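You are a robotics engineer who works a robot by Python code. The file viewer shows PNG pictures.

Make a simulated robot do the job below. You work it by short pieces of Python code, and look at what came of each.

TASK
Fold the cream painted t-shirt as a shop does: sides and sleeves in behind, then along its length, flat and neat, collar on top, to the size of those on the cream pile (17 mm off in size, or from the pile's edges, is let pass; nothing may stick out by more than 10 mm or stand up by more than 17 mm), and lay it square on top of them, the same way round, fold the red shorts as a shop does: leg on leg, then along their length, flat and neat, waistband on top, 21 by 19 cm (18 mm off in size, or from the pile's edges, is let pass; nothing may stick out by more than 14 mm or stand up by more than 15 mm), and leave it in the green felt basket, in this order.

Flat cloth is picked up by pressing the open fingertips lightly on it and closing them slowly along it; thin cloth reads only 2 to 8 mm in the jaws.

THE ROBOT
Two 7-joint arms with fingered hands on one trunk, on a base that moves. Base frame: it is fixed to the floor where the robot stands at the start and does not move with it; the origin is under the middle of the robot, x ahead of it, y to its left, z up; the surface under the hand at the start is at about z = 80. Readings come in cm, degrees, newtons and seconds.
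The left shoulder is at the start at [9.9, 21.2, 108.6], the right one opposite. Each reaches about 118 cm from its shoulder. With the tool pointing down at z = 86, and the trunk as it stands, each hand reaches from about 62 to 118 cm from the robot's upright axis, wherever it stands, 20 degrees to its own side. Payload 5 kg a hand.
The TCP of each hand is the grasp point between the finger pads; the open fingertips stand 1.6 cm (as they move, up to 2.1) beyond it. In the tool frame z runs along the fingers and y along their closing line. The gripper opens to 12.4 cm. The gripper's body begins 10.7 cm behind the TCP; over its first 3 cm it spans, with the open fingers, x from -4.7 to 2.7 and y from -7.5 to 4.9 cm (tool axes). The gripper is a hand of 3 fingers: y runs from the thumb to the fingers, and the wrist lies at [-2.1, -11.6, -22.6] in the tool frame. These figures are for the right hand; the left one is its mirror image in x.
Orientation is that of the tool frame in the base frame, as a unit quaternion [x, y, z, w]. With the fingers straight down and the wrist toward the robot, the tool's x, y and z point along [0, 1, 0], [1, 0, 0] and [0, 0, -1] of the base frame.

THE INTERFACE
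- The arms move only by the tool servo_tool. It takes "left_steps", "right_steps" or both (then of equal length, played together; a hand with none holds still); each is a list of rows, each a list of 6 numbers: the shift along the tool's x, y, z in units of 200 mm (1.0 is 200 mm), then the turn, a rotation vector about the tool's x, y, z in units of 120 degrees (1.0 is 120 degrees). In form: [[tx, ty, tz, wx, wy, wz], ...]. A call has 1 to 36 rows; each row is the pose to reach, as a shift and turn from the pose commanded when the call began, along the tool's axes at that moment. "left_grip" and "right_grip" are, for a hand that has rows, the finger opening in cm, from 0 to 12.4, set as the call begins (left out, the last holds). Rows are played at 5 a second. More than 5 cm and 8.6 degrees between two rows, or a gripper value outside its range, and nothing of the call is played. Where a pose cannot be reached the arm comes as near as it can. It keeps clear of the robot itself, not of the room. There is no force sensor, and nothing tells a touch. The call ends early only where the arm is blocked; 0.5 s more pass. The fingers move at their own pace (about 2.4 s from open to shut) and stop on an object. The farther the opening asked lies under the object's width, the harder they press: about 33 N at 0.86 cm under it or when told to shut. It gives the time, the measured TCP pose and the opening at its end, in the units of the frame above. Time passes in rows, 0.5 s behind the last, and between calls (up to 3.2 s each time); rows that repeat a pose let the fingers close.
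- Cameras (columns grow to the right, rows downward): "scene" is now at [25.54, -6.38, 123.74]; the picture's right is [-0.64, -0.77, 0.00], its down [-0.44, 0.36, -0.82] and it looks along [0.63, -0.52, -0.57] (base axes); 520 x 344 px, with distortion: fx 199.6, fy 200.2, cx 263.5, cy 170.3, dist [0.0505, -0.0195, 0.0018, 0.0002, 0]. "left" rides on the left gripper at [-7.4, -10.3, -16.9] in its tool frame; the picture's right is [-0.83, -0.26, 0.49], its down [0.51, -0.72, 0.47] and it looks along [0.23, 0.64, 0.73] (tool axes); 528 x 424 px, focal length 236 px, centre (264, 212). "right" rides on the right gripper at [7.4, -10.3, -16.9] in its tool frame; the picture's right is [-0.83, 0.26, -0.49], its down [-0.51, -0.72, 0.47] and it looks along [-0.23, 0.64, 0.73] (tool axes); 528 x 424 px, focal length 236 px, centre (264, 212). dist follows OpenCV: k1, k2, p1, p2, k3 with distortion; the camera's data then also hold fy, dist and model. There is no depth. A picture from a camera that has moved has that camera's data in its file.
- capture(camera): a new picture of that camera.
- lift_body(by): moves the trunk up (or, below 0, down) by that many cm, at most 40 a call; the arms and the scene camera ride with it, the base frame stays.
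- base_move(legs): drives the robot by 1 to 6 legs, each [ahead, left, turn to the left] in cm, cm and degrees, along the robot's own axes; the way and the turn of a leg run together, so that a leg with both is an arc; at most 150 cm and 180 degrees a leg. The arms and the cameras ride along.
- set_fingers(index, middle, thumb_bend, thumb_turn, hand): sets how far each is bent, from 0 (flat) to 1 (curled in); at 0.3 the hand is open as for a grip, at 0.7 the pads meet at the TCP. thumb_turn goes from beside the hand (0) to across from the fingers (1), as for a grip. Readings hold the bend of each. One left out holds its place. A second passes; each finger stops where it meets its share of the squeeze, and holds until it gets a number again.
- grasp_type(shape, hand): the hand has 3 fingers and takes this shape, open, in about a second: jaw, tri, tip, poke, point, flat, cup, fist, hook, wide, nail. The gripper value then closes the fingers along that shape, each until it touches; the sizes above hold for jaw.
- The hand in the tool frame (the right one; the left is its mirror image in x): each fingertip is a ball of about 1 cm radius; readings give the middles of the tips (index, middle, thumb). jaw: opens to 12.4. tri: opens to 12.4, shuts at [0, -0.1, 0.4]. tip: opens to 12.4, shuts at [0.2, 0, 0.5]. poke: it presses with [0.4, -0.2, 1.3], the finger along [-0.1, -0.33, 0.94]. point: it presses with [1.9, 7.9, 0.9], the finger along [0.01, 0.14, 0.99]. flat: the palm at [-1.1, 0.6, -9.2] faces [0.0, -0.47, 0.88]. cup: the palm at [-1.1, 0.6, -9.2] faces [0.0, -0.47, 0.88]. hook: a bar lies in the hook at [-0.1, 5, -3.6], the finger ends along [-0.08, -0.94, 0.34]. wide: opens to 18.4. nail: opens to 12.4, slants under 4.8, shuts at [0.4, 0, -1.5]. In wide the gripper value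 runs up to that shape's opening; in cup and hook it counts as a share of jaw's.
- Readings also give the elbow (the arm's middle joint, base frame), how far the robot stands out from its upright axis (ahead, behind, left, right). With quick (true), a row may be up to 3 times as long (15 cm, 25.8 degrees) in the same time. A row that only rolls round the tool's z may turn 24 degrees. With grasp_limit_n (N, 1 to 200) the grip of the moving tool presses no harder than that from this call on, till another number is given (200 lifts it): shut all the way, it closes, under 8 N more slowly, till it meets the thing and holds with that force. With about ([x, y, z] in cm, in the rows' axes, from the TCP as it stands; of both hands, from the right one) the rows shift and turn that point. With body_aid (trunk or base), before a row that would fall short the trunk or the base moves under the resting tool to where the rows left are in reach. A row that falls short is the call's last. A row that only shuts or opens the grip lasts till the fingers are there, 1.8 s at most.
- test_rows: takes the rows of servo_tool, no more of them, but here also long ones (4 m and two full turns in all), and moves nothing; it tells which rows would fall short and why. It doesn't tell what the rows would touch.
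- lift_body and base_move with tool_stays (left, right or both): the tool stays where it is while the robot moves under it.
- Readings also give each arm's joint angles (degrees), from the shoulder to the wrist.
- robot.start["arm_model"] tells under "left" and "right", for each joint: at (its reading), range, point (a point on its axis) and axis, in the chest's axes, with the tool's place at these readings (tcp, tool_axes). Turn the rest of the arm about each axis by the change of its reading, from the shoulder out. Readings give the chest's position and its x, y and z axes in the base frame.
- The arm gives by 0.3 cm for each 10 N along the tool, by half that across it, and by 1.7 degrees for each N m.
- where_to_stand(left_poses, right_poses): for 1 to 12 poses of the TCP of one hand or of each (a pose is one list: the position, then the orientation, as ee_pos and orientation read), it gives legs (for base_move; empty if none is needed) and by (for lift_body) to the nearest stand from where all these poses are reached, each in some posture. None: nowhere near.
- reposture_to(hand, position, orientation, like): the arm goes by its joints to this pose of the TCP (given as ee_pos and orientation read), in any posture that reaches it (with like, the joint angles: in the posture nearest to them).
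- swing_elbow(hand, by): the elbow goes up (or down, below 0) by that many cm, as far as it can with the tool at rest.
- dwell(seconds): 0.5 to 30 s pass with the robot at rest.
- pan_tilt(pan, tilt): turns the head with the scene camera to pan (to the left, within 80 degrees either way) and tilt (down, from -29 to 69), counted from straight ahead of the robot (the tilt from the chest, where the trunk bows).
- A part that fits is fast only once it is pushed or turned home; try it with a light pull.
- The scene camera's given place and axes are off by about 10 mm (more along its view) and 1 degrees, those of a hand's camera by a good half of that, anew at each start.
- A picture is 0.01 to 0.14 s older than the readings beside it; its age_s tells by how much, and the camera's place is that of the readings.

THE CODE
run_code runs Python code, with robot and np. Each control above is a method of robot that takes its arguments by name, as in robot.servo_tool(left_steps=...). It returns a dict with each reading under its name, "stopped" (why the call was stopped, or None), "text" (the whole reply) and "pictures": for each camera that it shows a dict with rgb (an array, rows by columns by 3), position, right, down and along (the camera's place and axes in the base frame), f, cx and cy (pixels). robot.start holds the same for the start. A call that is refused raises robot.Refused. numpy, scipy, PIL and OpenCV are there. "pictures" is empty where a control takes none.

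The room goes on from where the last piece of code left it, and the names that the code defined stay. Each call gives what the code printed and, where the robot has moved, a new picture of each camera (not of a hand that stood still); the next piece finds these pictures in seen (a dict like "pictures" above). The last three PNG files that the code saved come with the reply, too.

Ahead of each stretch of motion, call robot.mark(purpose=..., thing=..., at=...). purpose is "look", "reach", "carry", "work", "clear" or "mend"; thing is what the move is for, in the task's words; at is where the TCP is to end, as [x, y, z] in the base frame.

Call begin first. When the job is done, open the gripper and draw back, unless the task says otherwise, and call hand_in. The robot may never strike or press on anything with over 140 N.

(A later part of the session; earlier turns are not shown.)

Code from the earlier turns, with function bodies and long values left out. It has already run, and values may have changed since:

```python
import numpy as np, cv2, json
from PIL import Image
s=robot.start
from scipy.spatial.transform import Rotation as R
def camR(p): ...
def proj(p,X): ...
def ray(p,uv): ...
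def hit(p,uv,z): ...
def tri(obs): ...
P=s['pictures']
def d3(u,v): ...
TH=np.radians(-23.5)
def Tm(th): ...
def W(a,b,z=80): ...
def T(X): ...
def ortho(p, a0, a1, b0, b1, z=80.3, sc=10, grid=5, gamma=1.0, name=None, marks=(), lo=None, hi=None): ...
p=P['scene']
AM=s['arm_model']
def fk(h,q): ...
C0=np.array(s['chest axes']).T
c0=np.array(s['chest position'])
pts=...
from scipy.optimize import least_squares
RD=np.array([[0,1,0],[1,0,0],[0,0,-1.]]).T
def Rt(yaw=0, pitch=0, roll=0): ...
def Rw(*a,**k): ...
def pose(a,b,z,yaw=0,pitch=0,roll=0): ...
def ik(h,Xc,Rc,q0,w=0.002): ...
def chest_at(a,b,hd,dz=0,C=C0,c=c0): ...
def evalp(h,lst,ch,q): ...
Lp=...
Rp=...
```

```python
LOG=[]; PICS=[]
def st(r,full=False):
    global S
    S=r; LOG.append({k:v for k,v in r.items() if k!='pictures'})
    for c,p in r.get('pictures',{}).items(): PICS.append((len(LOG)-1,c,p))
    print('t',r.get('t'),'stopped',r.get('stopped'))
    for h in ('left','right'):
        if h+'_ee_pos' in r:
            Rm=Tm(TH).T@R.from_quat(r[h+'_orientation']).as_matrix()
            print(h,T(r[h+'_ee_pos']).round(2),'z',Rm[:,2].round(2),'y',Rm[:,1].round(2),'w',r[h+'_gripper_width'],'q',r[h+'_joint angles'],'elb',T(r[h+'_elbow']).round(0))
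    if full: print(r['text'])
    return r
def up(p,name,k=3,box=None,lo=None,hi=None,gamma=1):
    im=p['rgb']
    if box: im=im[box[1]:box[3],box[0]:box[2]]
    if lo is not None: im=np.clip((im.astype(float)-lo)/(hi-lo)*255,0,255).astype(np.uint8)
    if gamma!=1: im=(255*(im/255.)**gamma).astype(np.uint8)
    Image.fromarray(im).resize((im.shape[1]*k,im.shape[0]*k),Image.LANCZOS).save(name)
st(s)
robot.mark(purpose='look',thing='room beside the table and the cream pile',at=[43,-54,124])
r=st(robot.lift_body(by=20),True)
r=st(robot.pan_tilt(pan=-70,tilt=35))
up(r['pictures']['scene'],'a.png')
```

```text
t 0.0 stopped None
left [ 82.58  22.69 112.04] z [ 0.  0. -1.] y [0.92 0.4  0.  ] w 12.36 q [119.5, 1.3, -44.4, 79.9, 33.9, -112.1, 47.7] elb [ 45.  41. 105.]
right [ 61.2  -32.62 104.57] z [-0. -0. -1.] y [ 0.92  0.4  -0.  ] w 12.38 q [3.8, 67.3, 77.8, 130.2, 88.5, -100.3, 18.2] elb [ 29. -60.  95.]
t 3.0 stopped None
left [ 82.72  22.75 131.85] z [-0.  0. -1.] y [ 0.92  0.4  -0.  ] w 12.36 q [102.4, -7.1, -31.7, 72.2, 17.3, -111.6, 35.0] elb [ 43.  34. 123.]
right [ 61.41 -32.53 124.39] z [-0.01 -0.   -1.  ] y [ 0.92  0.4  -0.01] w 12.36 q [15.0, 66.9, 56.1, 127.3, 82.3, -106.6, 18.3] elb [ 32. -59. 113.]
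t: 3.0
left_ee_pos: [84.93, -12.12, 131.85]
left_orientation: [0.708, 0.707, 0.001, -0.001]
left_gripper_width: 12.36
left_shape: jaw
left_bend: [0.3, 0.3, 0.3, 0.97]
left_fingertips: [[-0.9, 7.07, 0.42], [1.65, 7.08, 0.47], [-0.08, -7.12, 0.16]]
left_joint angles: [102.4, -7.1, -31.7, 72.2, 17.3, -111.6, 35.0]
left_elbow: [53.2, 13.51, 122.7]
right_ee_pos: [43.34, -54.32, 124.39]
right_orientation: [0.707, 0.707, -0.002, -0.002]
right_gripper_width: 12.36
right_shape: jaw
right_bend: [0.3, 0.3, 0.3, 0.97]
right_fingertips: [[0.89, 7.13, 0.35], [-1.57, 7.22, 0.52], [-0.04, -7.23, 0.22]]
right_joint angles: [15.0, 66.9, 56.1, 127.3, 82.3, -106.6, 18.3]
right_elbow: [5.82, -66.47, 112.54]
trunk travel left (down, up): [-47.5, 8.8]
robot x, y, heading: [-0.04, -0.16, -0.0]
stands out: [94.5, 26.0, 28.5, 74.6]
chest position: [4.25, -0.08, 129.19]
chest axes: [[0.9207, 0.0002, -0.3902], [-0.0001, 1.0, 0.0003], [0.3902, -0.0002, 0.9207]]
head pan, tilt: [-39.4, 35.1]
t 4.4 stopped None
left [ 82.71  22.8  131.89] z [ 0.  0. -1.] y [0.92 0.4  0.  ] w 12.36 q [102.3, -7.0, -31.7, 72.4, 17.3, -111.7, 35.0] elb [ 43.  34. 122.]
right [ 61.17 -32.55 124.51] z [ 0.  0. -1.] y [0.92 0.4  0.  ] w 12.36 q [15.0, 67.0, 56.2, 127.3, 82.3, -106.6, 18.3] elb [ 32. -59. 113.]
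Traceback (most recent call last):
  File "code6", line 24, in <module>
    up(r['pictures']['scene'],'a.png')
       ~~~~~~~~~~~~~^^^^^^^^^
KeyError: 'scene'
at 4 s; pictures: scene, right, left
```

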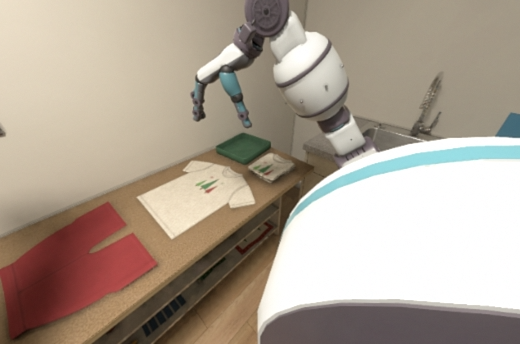

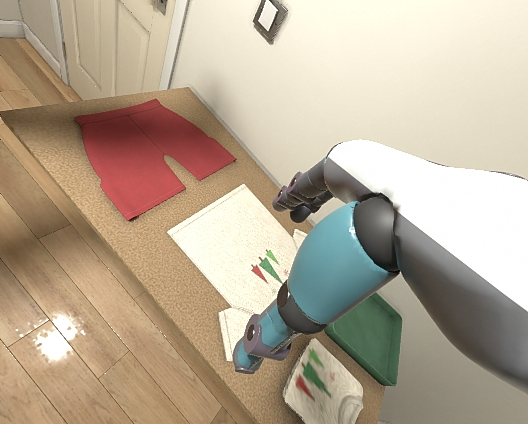

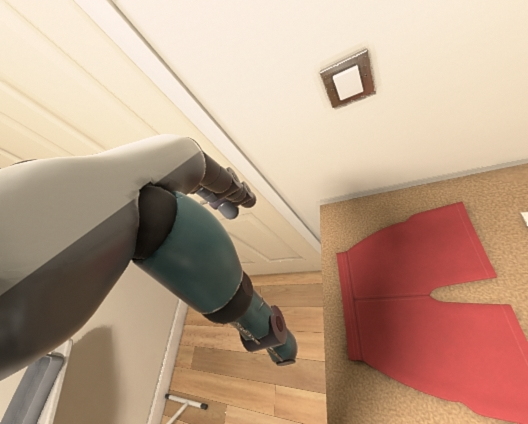

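```python
P1={k:dict(v) for k,v in seen.items()}
for c,p in P1.items(): print(c,{a:b for a,b in p.items() if a!='rgb'})
print(S['text'])
up(P1['scene'],'a.png',3); up(P1['right'],'b.png',6,box=(200,220,440,424))
ortho(P1['right'],55,125,-100,40,name='c.png');
```

```text
scene {'position': array([ 15.01,  -9.43, 145.15]), 'right': array([-0.9394, -0.3427,  0.    ]), 'down': array([-0.1968,  0.5395, -0.8186]), 'along': array([ 0.2806, -0.7691, -0.5743]), 'f': 199.6, 'cx': 263.5, 'cy': 170.3, 'fy': 200.2, 'dist': array([ 0.0505, -0.0195,  0.0018,  0.0002,  0.    ]), 'model': 'radial', 'age_s': 0.028}
right {'position': array([ 32.69, -46.96, 141.47]), 'right': array([ 0.2604, -0.8322,  0.4897]), 'down': array([-0.7216, -0.5047, -0.4739]), 'along': array([ 0.6415, -0.23  , -0.7319]), 'f': 236.0, 'cx': 264.0, 'cy': 212.0, 'age_s': 0.038}
left {'position': array([ 74.45, -19.41, 148.7 ]), 'right': array([-0.2589, -0.8293, -0.4952]), 'down': array([-0.7202,  0.5073, -0.4732]), 'along': array([ 0.6436,  0.2342, -0.7286]), 'f': 236.0, 'cx': 264.0, 'cy': 212.0, 'age_s': 0.039}
t: 4.4
left_ee_pos: [84.94, -12.07, 131.89]
left_orientation: [0.708, 0.707, 0.001, 0.0]
left_gripper_width: 12.36
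left_shape: jaw
left_bend: [0.3, 0.3, 0.3, 0.97]
left_fingertips: [[-0.9, 7.07, 0.42], [1.65, 7.08, 0.47], [-0.08, -7.12, 0.16]]
left_joint angles: [102.3, -7.0, -31.7, 72.4, 17.3, -111.7, 35.0]
left_elbow: [52.94, 13.6, 122.48]
right_ee_pos: [43.12, -54.24, 124.51]
right_orientation: [0.707, 0.707, 0.0, 0.0]
right_gripper_width: 12.36
right_shape: jaw
right_bend: [0.3, 0.3, 0.3, 0.97]
right_fingertips: [[0.89, 7.13, 0.35], [-1.57, 7.22, 0.52], [-0.04, -7.23, 0.22]]
right_joint angles: [15.0, 67.0, 56.2, 127.3, 82.3, -106.6, 18.3]
right_elbow: [5.82, -66.47, 112.54]
trunk travel left (down, up): [-47.5, 8.8]
robot x, y, heading: [-0.05, -0.16, -0.0]
stands out: [94.4, 26.0, 28.5, 74.6]
chest position: [4.21, -0.09, 129.18]
chest axes: [[0.921, 0.0, -0.3895], [0.0, 1.0, 0.0], [0.3895, 0.0, 0.921]]
head pan, tilt: [-70.0, 35.1]
at 4 s; pictures: a.png, b.png, c.png
```

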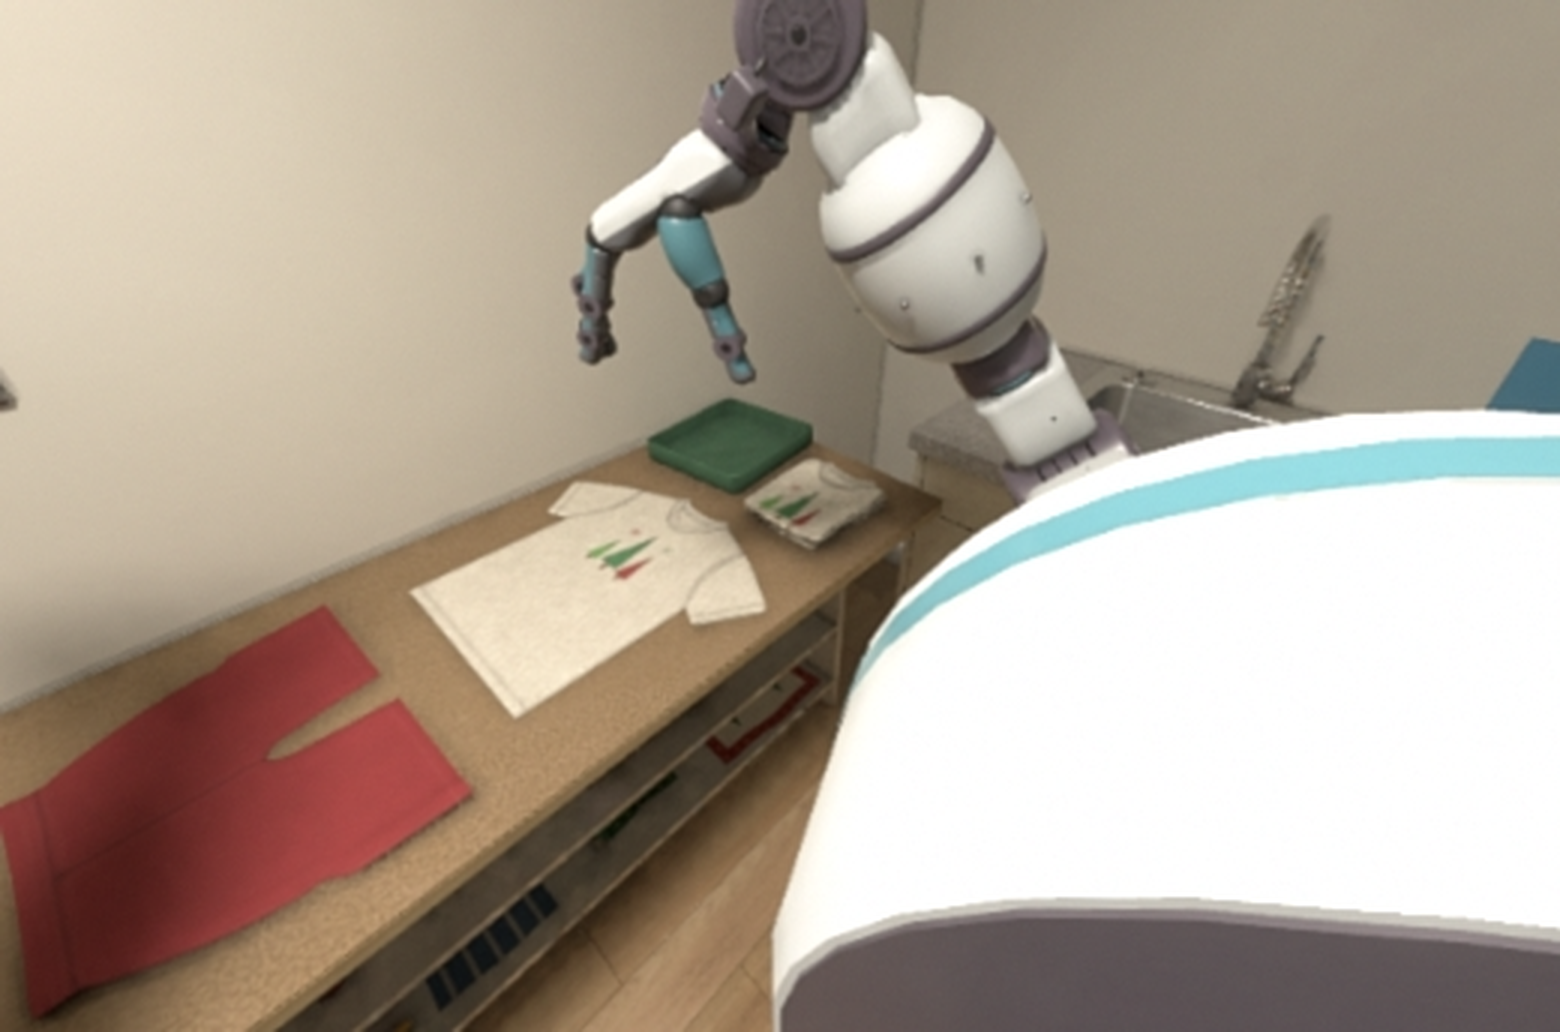

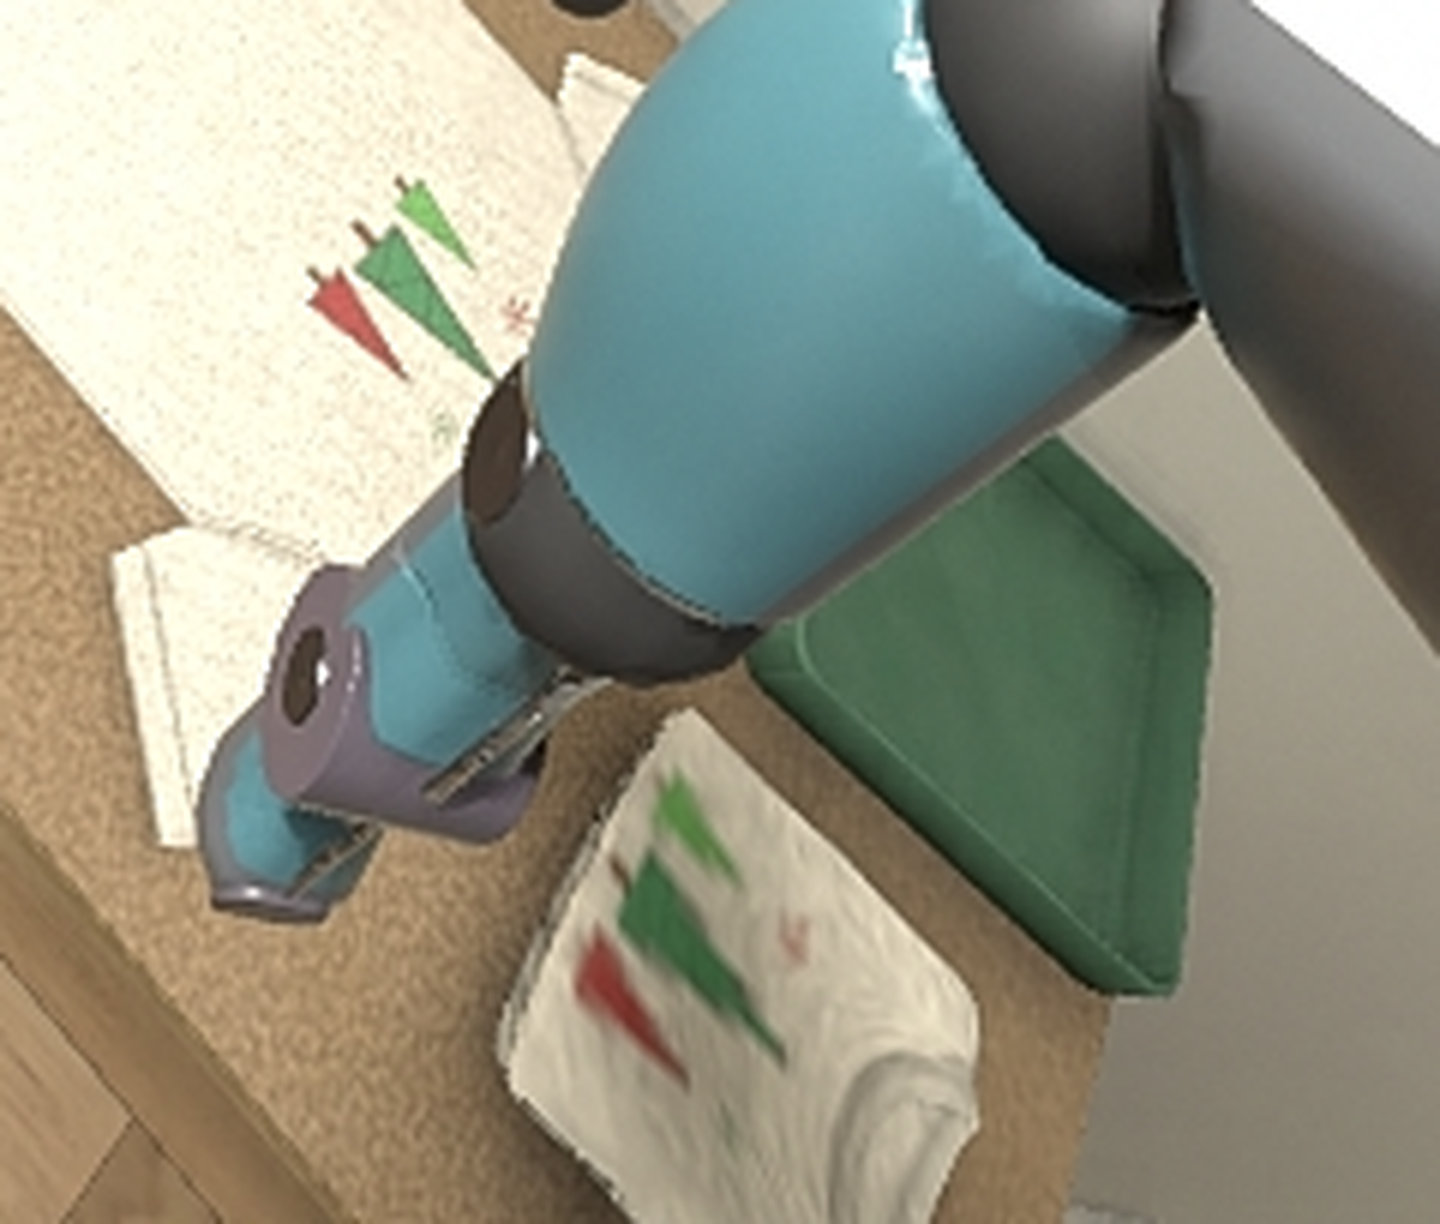

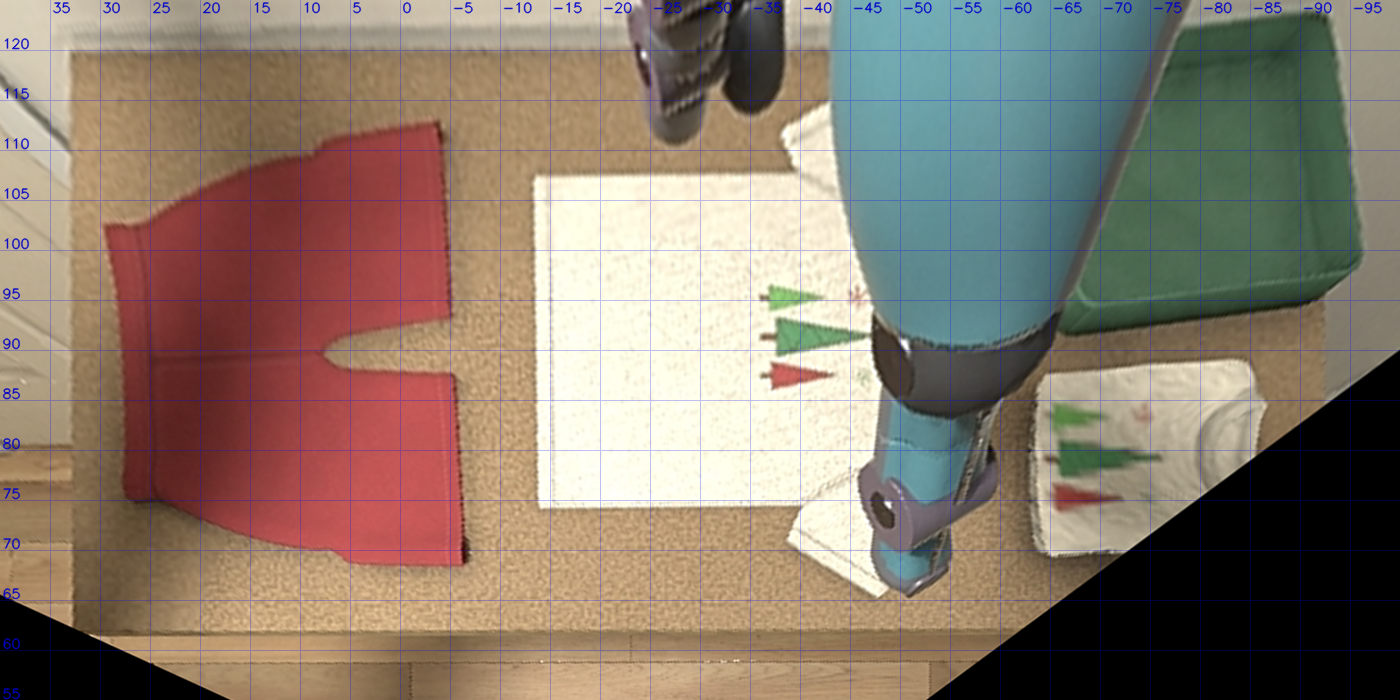

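```python
p=P1['scene']
for z in (87,95,105): print(z,[T(hit(p,d3(*uv),z)).round(1) for uv in [(1532,340),(1490,410),(1245,400),(912,432)]])
X,res=tri([(P1['scene'],d3(912,432)),(P['scene'],d3(1445,400))]);print('counter corner',T(X),res)
C1=np.array(S['chest axes']).T; c1=np.array(S['chest position'])
qL=np.array([72,50,-54,110,31,-70,57.])
for stand in [(12,-42,0),(16,-48,0)]:
    print(stand)
    ch=chest_at(*stand,0,C1,c1)
    evalp('left',Lp,ch,qL); evalp('right',Rp,ch,qL)
for h,X in (('left',(68,24,112)),('right',(68,-20,112))):
    q,e,m=ik(h,C1.T@(np.array(X)-c1),C1.T@Rt(),qL);print(h,q.round(0),e,m,C1@fk(h,q)[2][3]+c1)
```

```text
87 [array([ -15.2, -261.6,   87. ]), array([  -7.5, -194. ,   87. ]), array([  31.2, -164.4,   87. ]), array([  76.4, -101. ,   87. ])]
95 [array([ -10.7, -226. ,   95. ]), array([  -4.1, -167.7,   95. ]), array([  29.3, -142.1,   95. ]), array([ 68.3, -87.4,  95. ])]
105 [array([  -5.1, -181.4,  105. ]), array([   0.2, -134.8,  105. ]), array([  27. , -114.3,  105. ]), array([ 58.1, -70.5, 105. ])]
counter corner [ 72.71321617 -94.94899795  90.53969553] [array([0.1, 0. ]), array([-0.1, -0.1])]
(12, -42, 0)
left (81, -17, 82, 0, 0) [ 64.  56. -60. 113.  32. -66.  57.] err 0.0 marg 31 [ 39.  17. 108.]
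left (97, -17, 98, 0, 0) [ 86.  46. -61.  94.  48. -72.  43.] err 0.0 marg 43 [ 50.  12. 114.]
left (81, -17, 82, 0, 30) [ 47.  58. -56. 119. -16. -53.  82.] err 0.0 marg 25 [ 31.  18. 104.]
left (101, -17, 82, 0, 0) [ 74.  37. -55.  79.  38. -61.  37.] err 0.0 marg 54 [ 50.   6. 105.]
left (85, -17, 98, 0, 0) [ 80.  56. -59. 114.  46. -76.  53.] err 0.0 marg 30 [ 44.  17. 114.]
left (101, -17, 82, 0, -30) [ 90.  25. -67.  48.  64. -79.  20.] err 0.0 marg 36 [ 60.  -3. 112.]
left (98, -36, 82, -90, 0) [ 83.  19. -58.  53.  90. -74. -69.] err 0.0 marg 41 [ 59.  -8. 107.]
left (98, -36, 108, -90, 0) [102.  25. -64.  63. 102. -82. -55.] err 0.0 marg 33 [ 62.  -4. 121.]
left (87, -86, 108, -90, 0) [111. -18. -80.  40. 101. -64. -37.] err 0.0 marg 5 [ 62. -39. 127.]
left (87, -64, 87, -90, 0) [ 93.   9. -81.  69.  92. -57. -39.] err 0.0 marg 32 [ 63. -17. 112.]
right (81, -53, 82, 0, 0) [ 70.  42. -67. 112.  25. -77.  65.] err 0.0 marg 32 [ 46. -93. 104.]
right (97, -53, 98, 0, 0) [ 91.  35. -68.  94.  43. -77.  54.] err 0.0 marg 38 [ 57. -88. 114.]
right (81, -53, 82, 0, 30) [ 59.  45. -71. 118. -18. -68.  83.] err 0.0 marg 26 [ 40. -95. 100.]
right (101, -53, 82, 0, 0) [ 78.  28. -63.  79.  32. -65.  49.] err 0.0 marg 50 [ 55. -83. 105.]
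right (85, -53, 98, 0, 0) [ 91.  44. -73. 114.  42. -82.  67.] err 0.0 marg 30 [ 53. -94. 116.]
right (101, -53, 82, 0, -30) [ 93.  17. -74.  47.  66. -78.  30.] err 0.0 marg 37 [ 62. -74. 113.]
right (84, -36, 82, 90, 0) [ 79.  25. -68.  83.  84. -64. -44.] err 0.0 marg 48 [ 56. -80. 105.]
right (84, -36, 108, 90, 0) [ 99.  27. -67.  91.  96. -74. -31.] err 0.0 marg 41 [ 61. -82. 119.]
right (73, -86, 108, 90, 0) [ 93.  76. -63.  97. 121. -85. -70.] err 0.0 marg 30 [  33. -109.  125.]
right (73, -64, 87, 90, 0) [ 78.  60. -69. 106. 102. -62. -56.] err 0.0 marg 38 [  41. -103.  114.]
(16, -48, 0)
left (81, -17, 82, 0, 0) [ 60.  65. -59. 117.  33. -60.  57.] err 0.0 marg 27 [ 37.  15. 111.]
left (97, -17, 98, 0, 0) [ 83.  54. -59. 100.  50. -70.  42.] err 0.0 marg 44 [ 49.  10. 115.]
left (81, -17, 82, 0, 30) [ 41.  67. -53. 122. -19. -49.  89.] err 0.0 marg 22 [ 31.  16. 109.]
left (101, -17, 82, 0, 0) [ 71.  46. -55.  85.  41. -59.  37.] err 0.0 marg 56 [ 50.   5. 106.]
left (85, -17, 98, 0, 0) [ 75.  65. -55. 118.  49. -72.  51.] err 0.0 marg 26 [ 41.  15. 116.]
left (101, -17, 82, 0, -30) [ 88.  35. -68.  59.  66. -79.  21.] err 0.0 marg 36 [ 60.  -2. 112.]
left (98, -36, 82, -90, 0) [ 80.  29. -58.  64.  92. -74. -67.] err 0.0 marg 41 [ 60.  -7. 107.]
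left (98, -36, 108, -90, 0) [100.  34. -64.  73. 104. -82. -54.] err 0.0 marg 33 [ 63.  -3. 121.]
left (87, -86, 108, -90, 0) [108.  -6. -78.  63.  94. -64. -25.] err 0.0 marg 17 [ 69. -35. 125.]
left (87, -64, 87, -90, 0) [ 90.  18. -80.  82.  88. -58. -34.] err 0.0 marg 41 [ 65. -15. 111.]
right (81, -53, 82, 0, 0) [ 71.  38. -72. 116.  22. -83.  72.] err 0.0 marg 28 [ 52. -96. 102.]
right (97, -53, 98, 0, 0) [ 94.  33. -74.  99.  42. -80.  63.] err 0.0 marg 35 [ 62. -92. 116.]
right (81, -53, 82, 0, 30) [ 61.  40. -77. 121. -21. -77.  85.] err 0.0 marg 23 [ 47. -97.  98.]
right (101, -53, 82, 0, 0) [ 78.  27. -67.  85.  29. -70.  56.] err 0.0 marg 45 [ 59. -88. 105.]
right (85, -53, 98, 0, 0) [ 96.  40. -80. 118.  42. -86.  76.] err 0.0 marg 26 [ 60. -97. 118.]
right (101, -53, 82, 0, -30) [ 94.  18. -80.  58.  68. -78.  40.] err 0.0 marg 37 [ 66. -80. 113.]
right (84, -36, 82, 90, 0) [ 81.  22. -74.  87.  81. -60. -35.] err 0.0 marg 45 [ 61. -84. 105.]
right (84, -36, 108, 90, 0) [100.  24. -70.  95.  94. -71. -23.] err 0.0 marg 44 [ 66. -86. 120.]
right (73, -86, 108, 90, 0) [ 92.  78. -64. 108. 120. -79. -63.] err 0.0 marg 36 [  35. -115.  125.]
right (73, -64, 87, 90, 0) [ 78.  59. -71. 113.  95. -58. -46.] err 0.0 marg 31 [  46. -108.  114.]
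left [ 99.  61. -65. 122.  59. -85.  57.] 0.0013281315827216049 22.009944404092323 [ 31.79554404  61.25261104 123.43775652]
right [102.  57. -69. 122.  58. -86.  62.] 0.0015016820899590945 21.63293266244189 [ 34.81359498 -59.43937471 124.27228311]
at 4 s; pictures: none, as the robot has not moved
```

```python
qd=list(R.from_matrix(RD).as_quat())
qs={}
for h,X in (('left',(70,20,106)),('right',(70,-17,106))):
    q,e,m=ik(h,C1.T@(np.array(X)-c1),C1.T@Rt(),np.array([72,45,-56,115,35,-80,57.]),w=0.02);print(h,q.round(0),e,m,C1@fk(h,q)[2][3]+c1); qs[h]=q
robot.mark(purpose='reach',thing='cream t-shirt',at=[70,20,106])
st(robot.reposture_to(hand='left',position=[70,20,106],orientation=qd,like=list(qs['left'])))
robot.mark(purpose='reach',thing='cream t-shirt',at=[70,-17,106])
st(robot.reposture_to(hand='right',position=[70,-17,106],orientation=qd,like=list(qs['right'])))
```

```text
left [ 81.  51. -50. 120.  47. -91.  54.] 0.019132754609834497 24.084393851166382 [ 34.80219091  56.29643191 113.09039236]
right [ 82.  47. -52. 120.  46. -93.  56.] 0.02053271211519066 21.91447256805195 [ 36.88191835 -54.3755319  112.43834961]
t 8.7 stopped None
left [ 56.1   46.19 105.88] z [-0. -0. -1.] y [ 0.92  0.4  -0.  ] w 12.36 q [82.2, 51.0, -51.9, 119.8, 47.9, -90.2, 54.8] elb [  9.  66. 114.]
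right [ 61.21 -32.58 124.54] z [ 0.  0. -1.] y [0.92 0.4  0.  ] w 12.36 q [15.1, 67.0, 56.3, 127.3, 82.3, -106.6, 18.3] elb [ 32. -59. 113.]
t 13.2 stopped None
left [ 56.09  46.21 105.89] z [-0. -0. -1.] y [ 0.92  0.4  -0.  ] w 12.36 q [82.0, 51.0, -51.9, 119.7, 47.9, -90.1, 54.8] elb [  9.  66. 114.]
right [ 70.95  12.38 106.04] z [-0.  0. -1.] y [ 0.92  0.4  -0.  ] w 12.36 q [82.8, 47.5, -52.9, 119.6, 46.3, -92.4, 56.6] elb [ 55. -35. 113.]
at 13 s; pictures: scene, right, left
```

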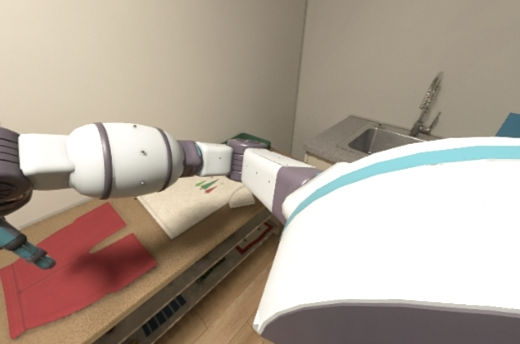

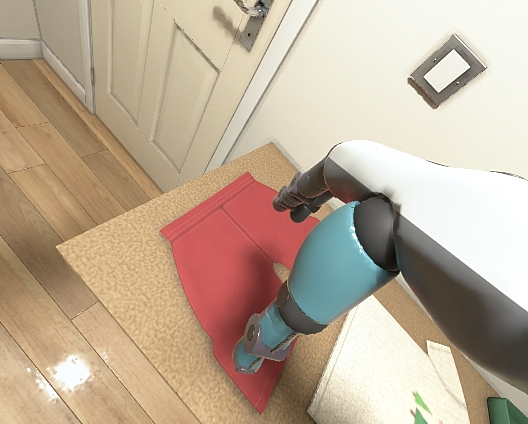

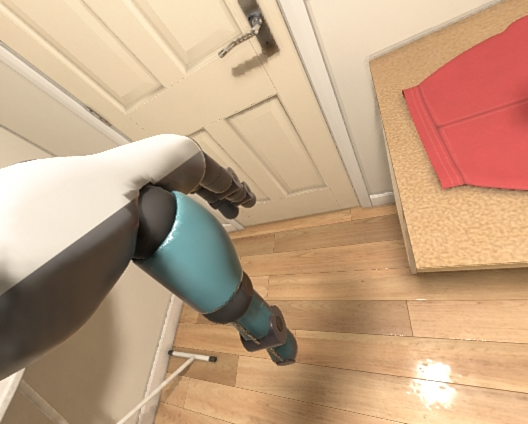

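```python
P2={k:dict(v) for k,v in seen.items()}; S2=S
def leg_to(a,b,hd):
    x,y,h=S['robot x, y, heading']; tgt=W(a,b)[:2]; dth=np.radians(hd+np.degrees(TH)-h)
    d=Tm(np.radians(h))[:2,:2].T@(tgt-np.array([x,y]))
    if abs(dth)>1e-4: d=Tm(-dth/2)[:2,:2]@d*(dth/2)/np.sin(dth/2)
    return [float(d[0]),float(d[1]),float(np.degrees(dth))]
lg=leg_to(11,-37,0);print(lg)
robot.mark(purpose='reach',thing='cream t-shirt',at=list(W(81,-54,106)))
st(robot.base_move(legs=[lg]))
st(robot.pan_tilt(pan=-5,tilt=46))
x,y,h=S['robot x, y, heading'];print(T([x,y,0]),h)
```

```text
[3.2740256592413606, -38.567679768190146, -23.5]
t 17.3 stopped None
left [ 81.02 -16.33 105.88] z [-0. -0. -1.] y [ 1.    0.01 -0.  ] w 12.36 q [82.0, 51.0, -51.9, 119.7, 47.9, -90.2, 54.8] elb [ 46.  20. 114.]
right [ 81.07 -53.45 106.01] z [-0.  0. -1.] y [ 1.  0. -0.] w 12.36 q [82.7, 47.6, -52.9, 119.7, 46.3, -92.4, 56.6] elb [ 48. -91. 113.]
t 19.1 stopped None
left [ 80.92 -16.6  105.98] z [-0.  0. -1.] y [ 1.    0.01 -0.  ] w 12.36 q [82.0, 51.0, -51.9, 119.7, 47.9, -90.1, 54.8] elb [ 46.  20. 114.]
right [ 81.11 -53.54 105.98] z [-0.  0. -1.] y [ 1.  0. -0.] w 12.36 q [82.7, 47.6, -52.9, 119.7, 46.3, -92.4, 56.6] elb [ 48. -91. 113.]
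[ 11.22187631 -36.9935277    0.        ] -23.3
at 19 s; pictures: scene, right, left
```

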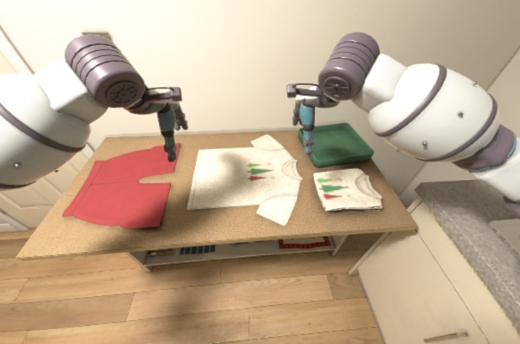

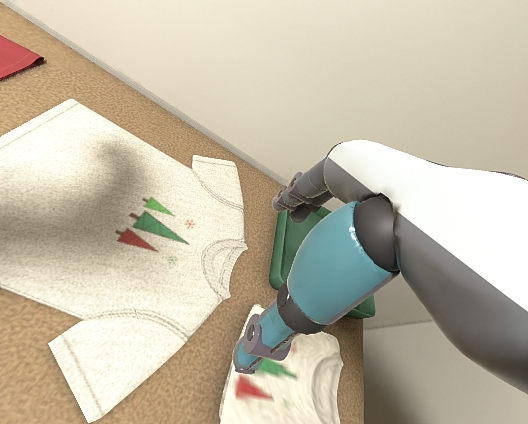

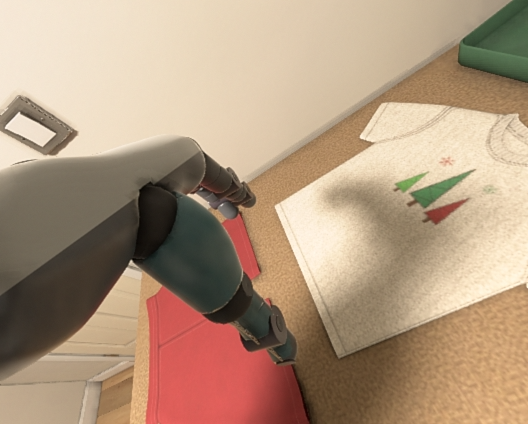

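```python
P3={k:dict(v) for k,v in seen.items()}; S3=S
up(P3['scene'],'a.png',5,box=(50,110,420,270)); up(P3['right'],'b.png',3); up(P3['left'],'c.png',3)
print(S['text'])
```

```text
t: 19.1
left_ee_pos: [67.59, -47.49, 105.98]
left_orientation: [0.835, 0.551, -0.001, -0.002]
left_gripper_width: 12.36
left_shape: jaw
left_bend: [0.3, 0.3, 0.3, 0.97]
left_fingertips: [[-0.9, 7.07, 0.42], [1.65, 7.08, 0.47], [-0.08, -7.12, 0.16]]
left_joint angles: [82.0, 51.0, -51.9, 119.7, 47.9, -90.1, 54.8]
left_elbow: [50.2, 0.19, 113.85]
right_ee_pos: [53.04, -81.44, 105.98]
right_orientation: [0.836, 0.549, 0.0, -0.002]
right_gripper_width: 12.36
right_shape: jaw
right_bend: [0.3, 0.3, 0.3, 0.97]
right_fingertips: [[0.89, 7.13, 0.35], [-1.57, 7.22, 0.52], [-0.04, -7.23, 0.22]]
right_joint angles: [82.7, 47.6, -52.9, 119.7, 46.3, -92.4, 56.6]
right_elbow: [8.0, -102.71, 113.22]
trunk travel left (down, up): [-47.6, 8.8]
robot x, y, heading: [-4.46, -38.4, -23.3]
stands out: [79.6, 26.0, 65.8, 63.7]
chest position: [-0.68, -39.83, 129.32]
chest axes: [[0.8461, -0.3646, -0.3887], [0.3957, 0.9184, 0.0], [0.357, -0.1538, 0.9214]]
head pan, tilt: [-5.0, 46.0]
at 19 s; pictures: a.png, b.png, c.png
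```

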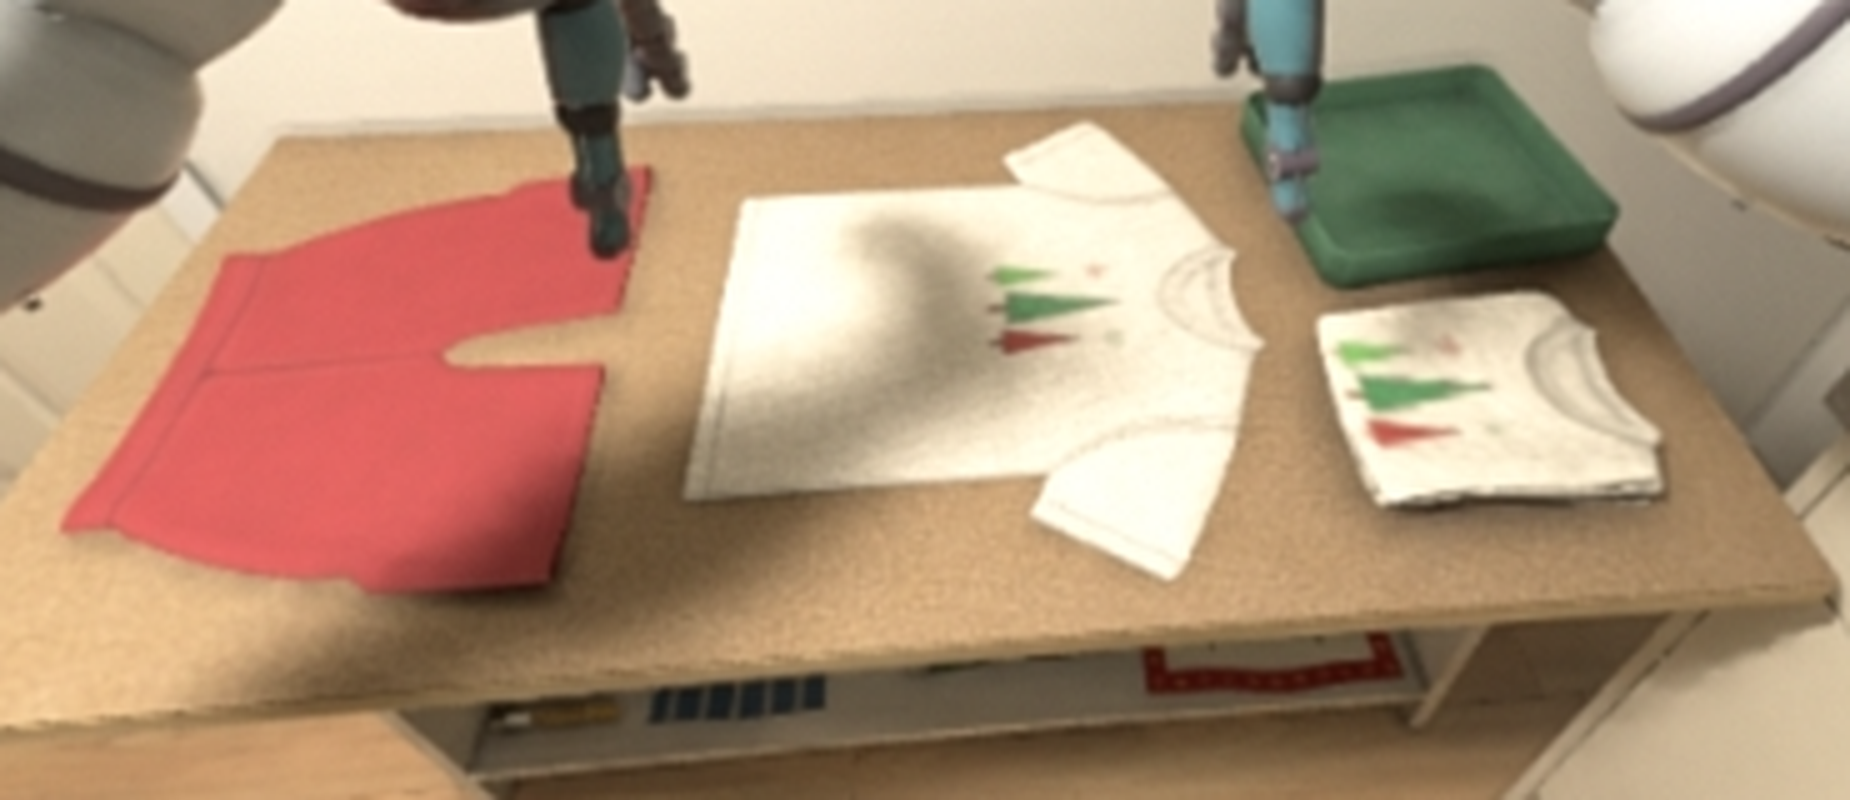

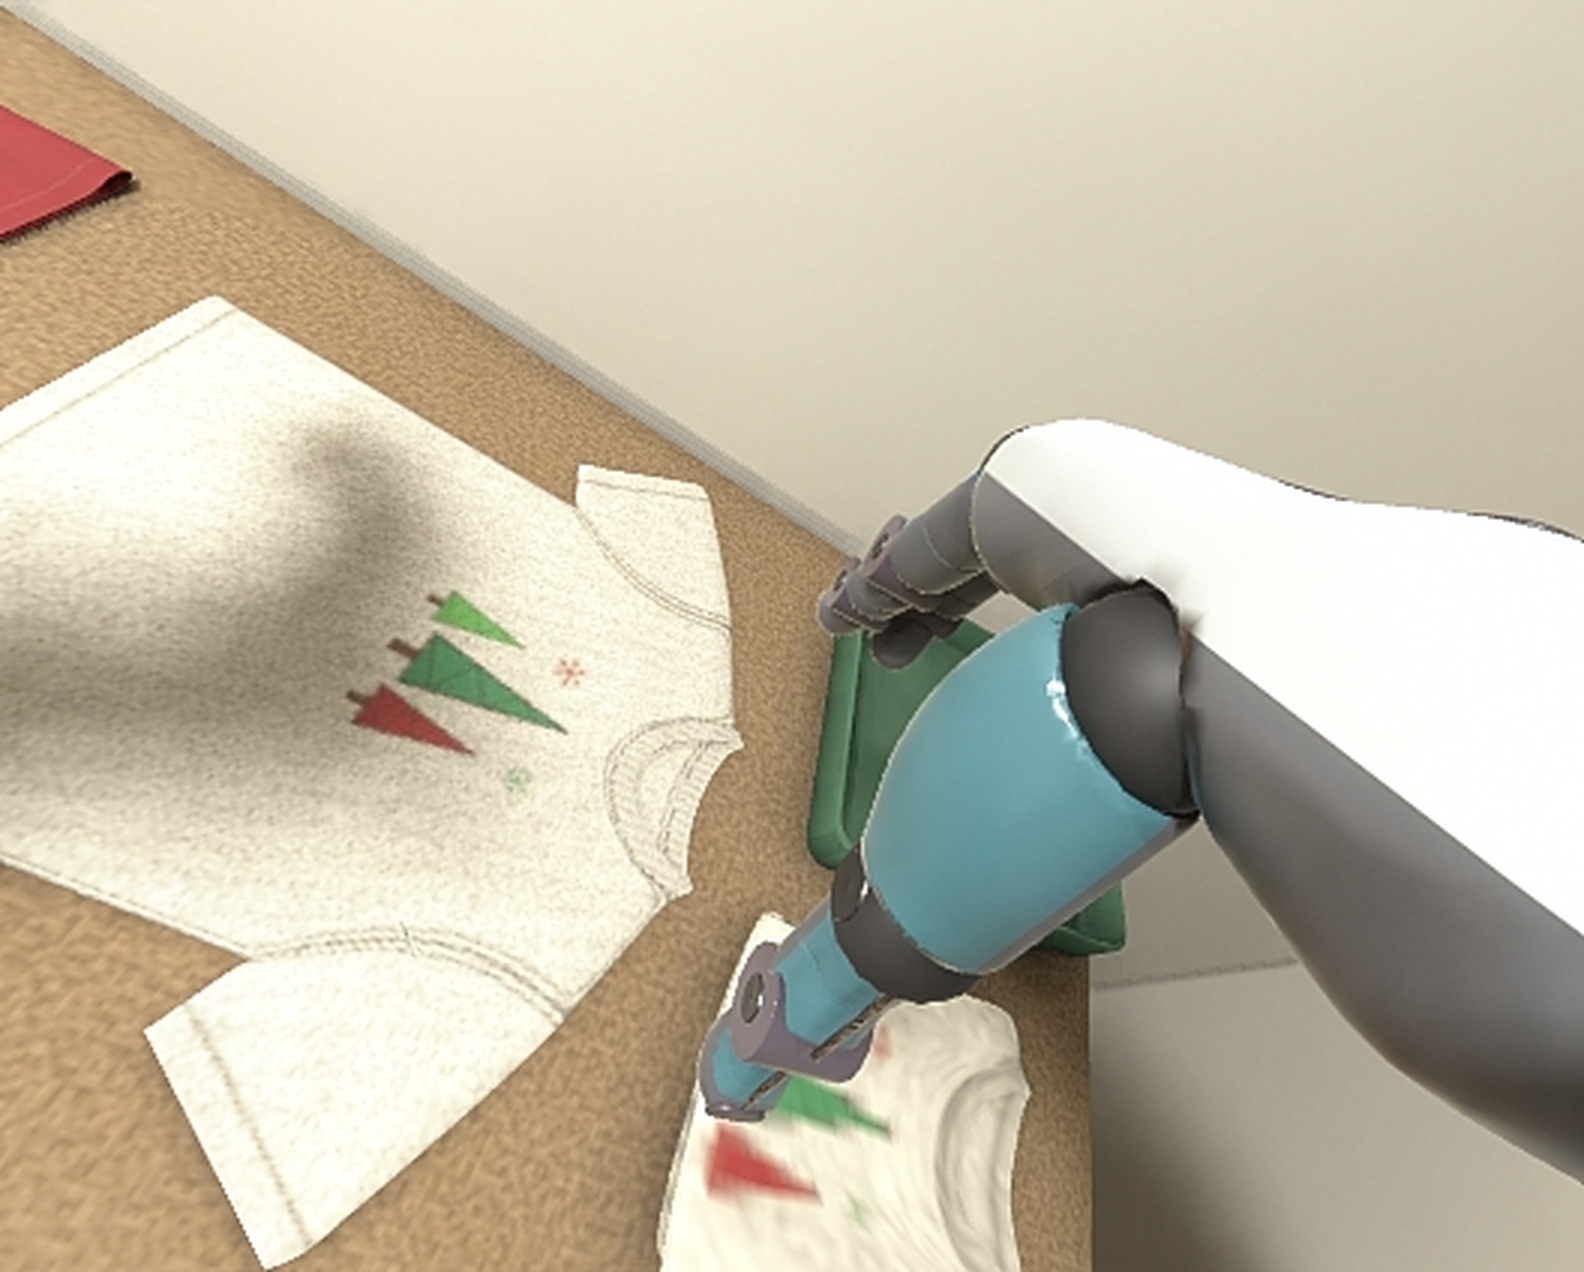

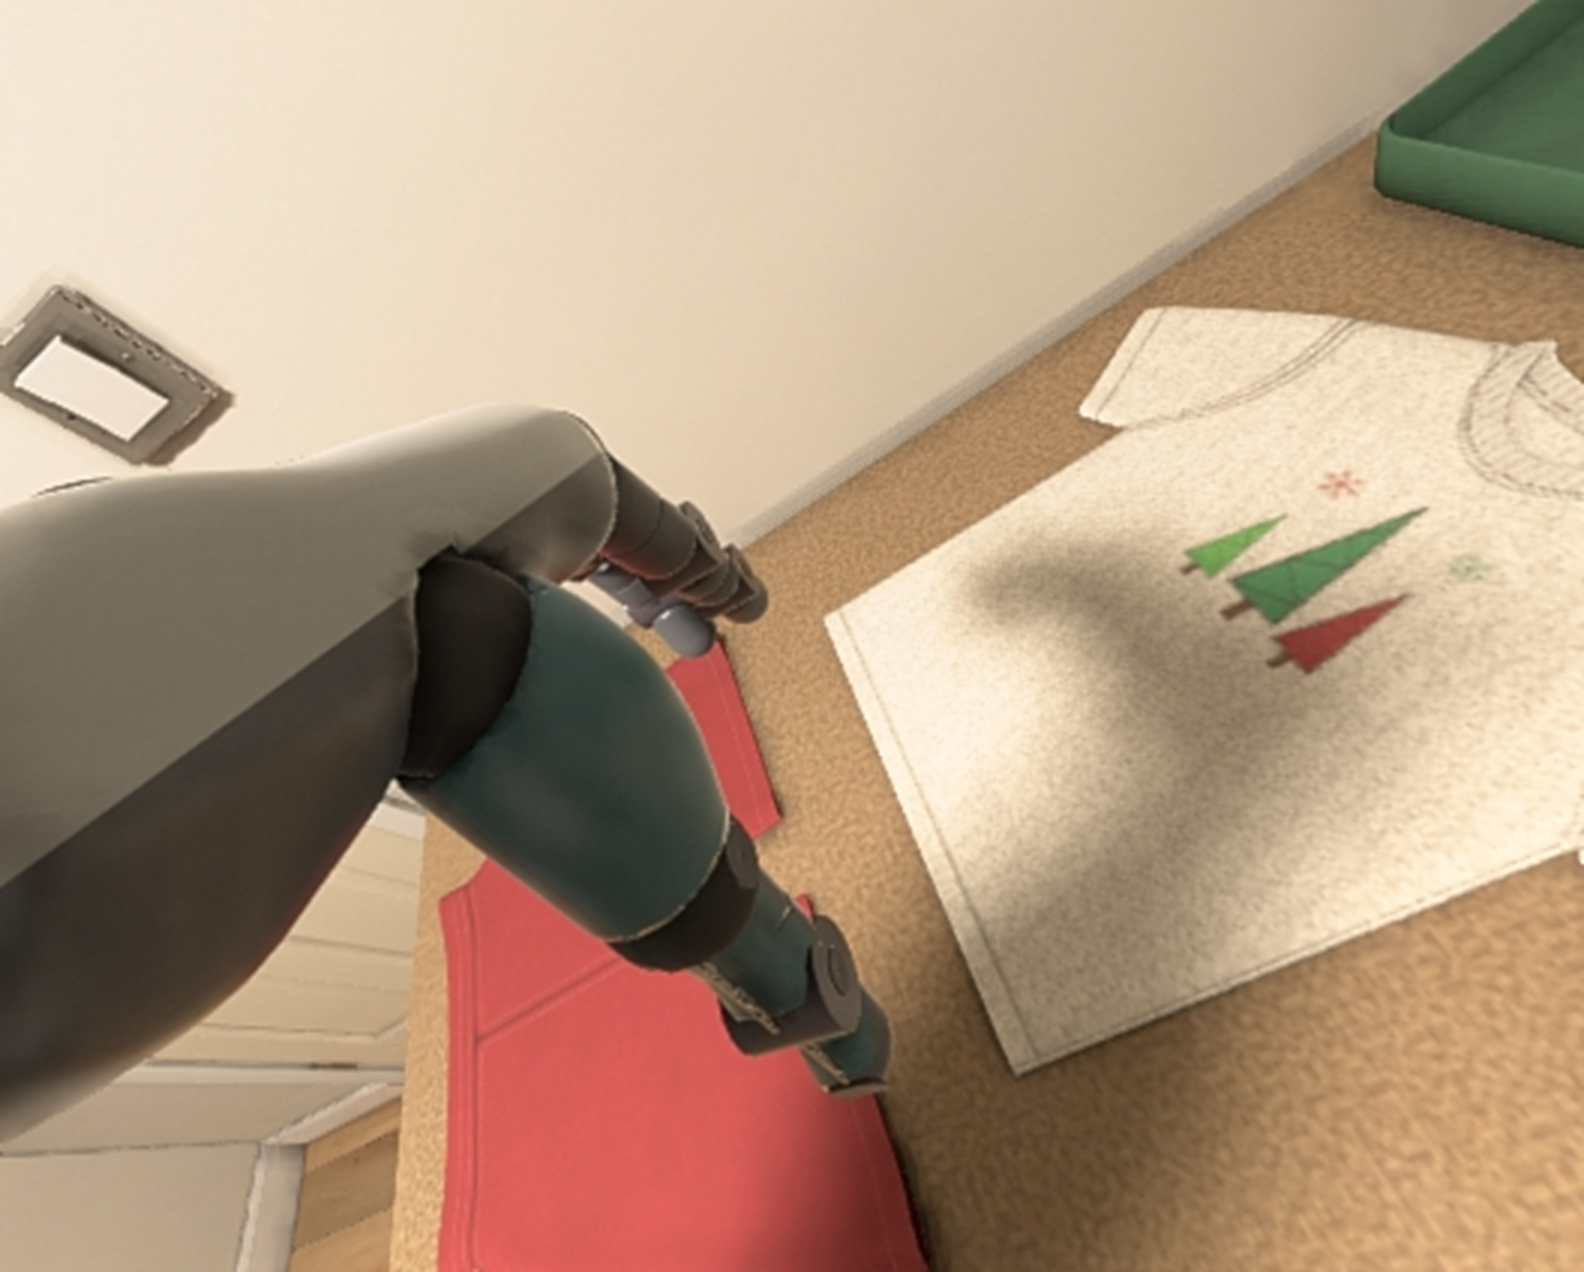

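```python
def dk(d,k,box=(0,0)): return {n:((u+.5)/k-.5+box[0],(v+.5)/k-.5+box[1]) for n,(u,v) in d.items()}
OBS=[]
for c in ('scene','right','left'):
    OBS.append((c,P[c],dk({n:o[c] for n,o in pts.items() if c in o},3)))
OBS[0][2].update(dk(dict(tabNL=(285,779),tabNR=(1475,517),slNlo=(1040,543),slNtop=(1148,560),gtip=(1008,448),Pgtip=(1254,455),Prtip=(1254,470)),3))
OBS[1][2].update(dk(dict(slNlo=(764,886),Pgtip=(1208,1220),Prtip=(1153,1235),Prfl=(1200,1138),PFL=(1117,992)),3))
OBS.append(('scene',P3['scene'],dk(dict(hemfar=(743,200),hemnear=(684,499),slFlo=(1003,160),slFtop=(1087,122),slNlo=(1031,513),slNtop=(1171,580),colF=(1235,253),colN=(1263,346),gtip=(1117,301),rtip=(1078,339),ltip=(1056,273),rfl=(1096,270),gfl=(1114,339),wfar=(224,258),wnear=(61,529),crotch=(444,354),farout=(653,167),farin=(619,311),nearin=(606,366),nearout=(551,580),tabFL=(277,138),tabNR=(1835,580),PFL=(1318,319),PNL=(1380,497),PcolF=(1596,331),Pgtip=(1492,386),Prtip=(1459,432),Prfl=(1448,346),Pgfl=(1495,429)),5,(50,110))))
OBS.append(('right',P3['right'],dk(dict(hemfar=(216,296),slFlo=(581,465),slFtop=(707,486),slNlo=(144,1031),slNtop=(270,1268),colF=(743,746),colN=(692,890),gtip=(568,734),rtip=(474,753),ltip=(526,647),rfl=(569,671),gfl=(516,779),farout=(131,175),PFL=(768,912),PcolF=(1030,1092),Pgtip=(893,1133),Prtip=(820,1196),Pgfl=(858,1212)),3)))
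OBS.append(('left',P3['left'],dk(dict(hemfar=(825,618),hemnear=(1016,1075),slFlo=(1080,412),slFtop=(1151,308),colF=(1553,342),gtip=(1427,508),rtip=(1409,594),ltip=(1286,515),rfl=(1340,483),gfl=(1468,567),farin=(780,820),wfar=(441,899)),3)))
OBS.append(('scene',P1['scene'],dk(dict(hemfar=(411,592),hemnear=(516,715),slFlo=(550,512),slFtop=(577,482),slNlo=(691,624),slNtop=(765,610),gtip=(656,538),rtip=(645,560),farout=(325,606),farin=(380,675),nearin=(400,699),nearout=(472,793),crotch=(267,757),wnear=(35,1016),tabNR=(941,501)),3)))
OBS.append(('right',P1['right'],dk(dict(ltip=(474,270),rtip=(407,380),slNlo=(112,555),slFlo=(571,54),PFL=(690,708),Pgtip=(783,1062),Prtip=(689,1088),Prfl=(795,938),Pgfl=(730,1125),PcolF=(978,1122),PNL=(512,1092)),6,(200,220))))
up(P1['right'],'a.png',4,box=(0,60,320,280)); up(P1['left'],'b.png',4,box=(300,150,528,424)); 
im=np.zeros((1100,1700,3),np.uint8)
a=cv2.resize(P2['right']['rgb'][130:424,40:500],None,fx=3,fy=3,interpolation=cv2.INTER_LANCZOS4); Image.fromarray(np.hstack([a,cv2.resize(P2['left']['rgb'][0:294,350:528],None,fx=3,fy=3,interpolation=cv2.INTER_LANCZOS4)])).save('c.png')
```

```text
Traceback (most recent call last):
  File "code12", line 5, in <module>
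    OBS.append((c,P[c],dk({n:o[c] for n,o in pts.items() if c in o},3)))
                                             ^^^^^^^^^
AttributeError: 'numpy.ndarray' object has no attribute 'items'. Did you mean: 'item'?
at 19 s; pictures: none, as the robot has not moved
```

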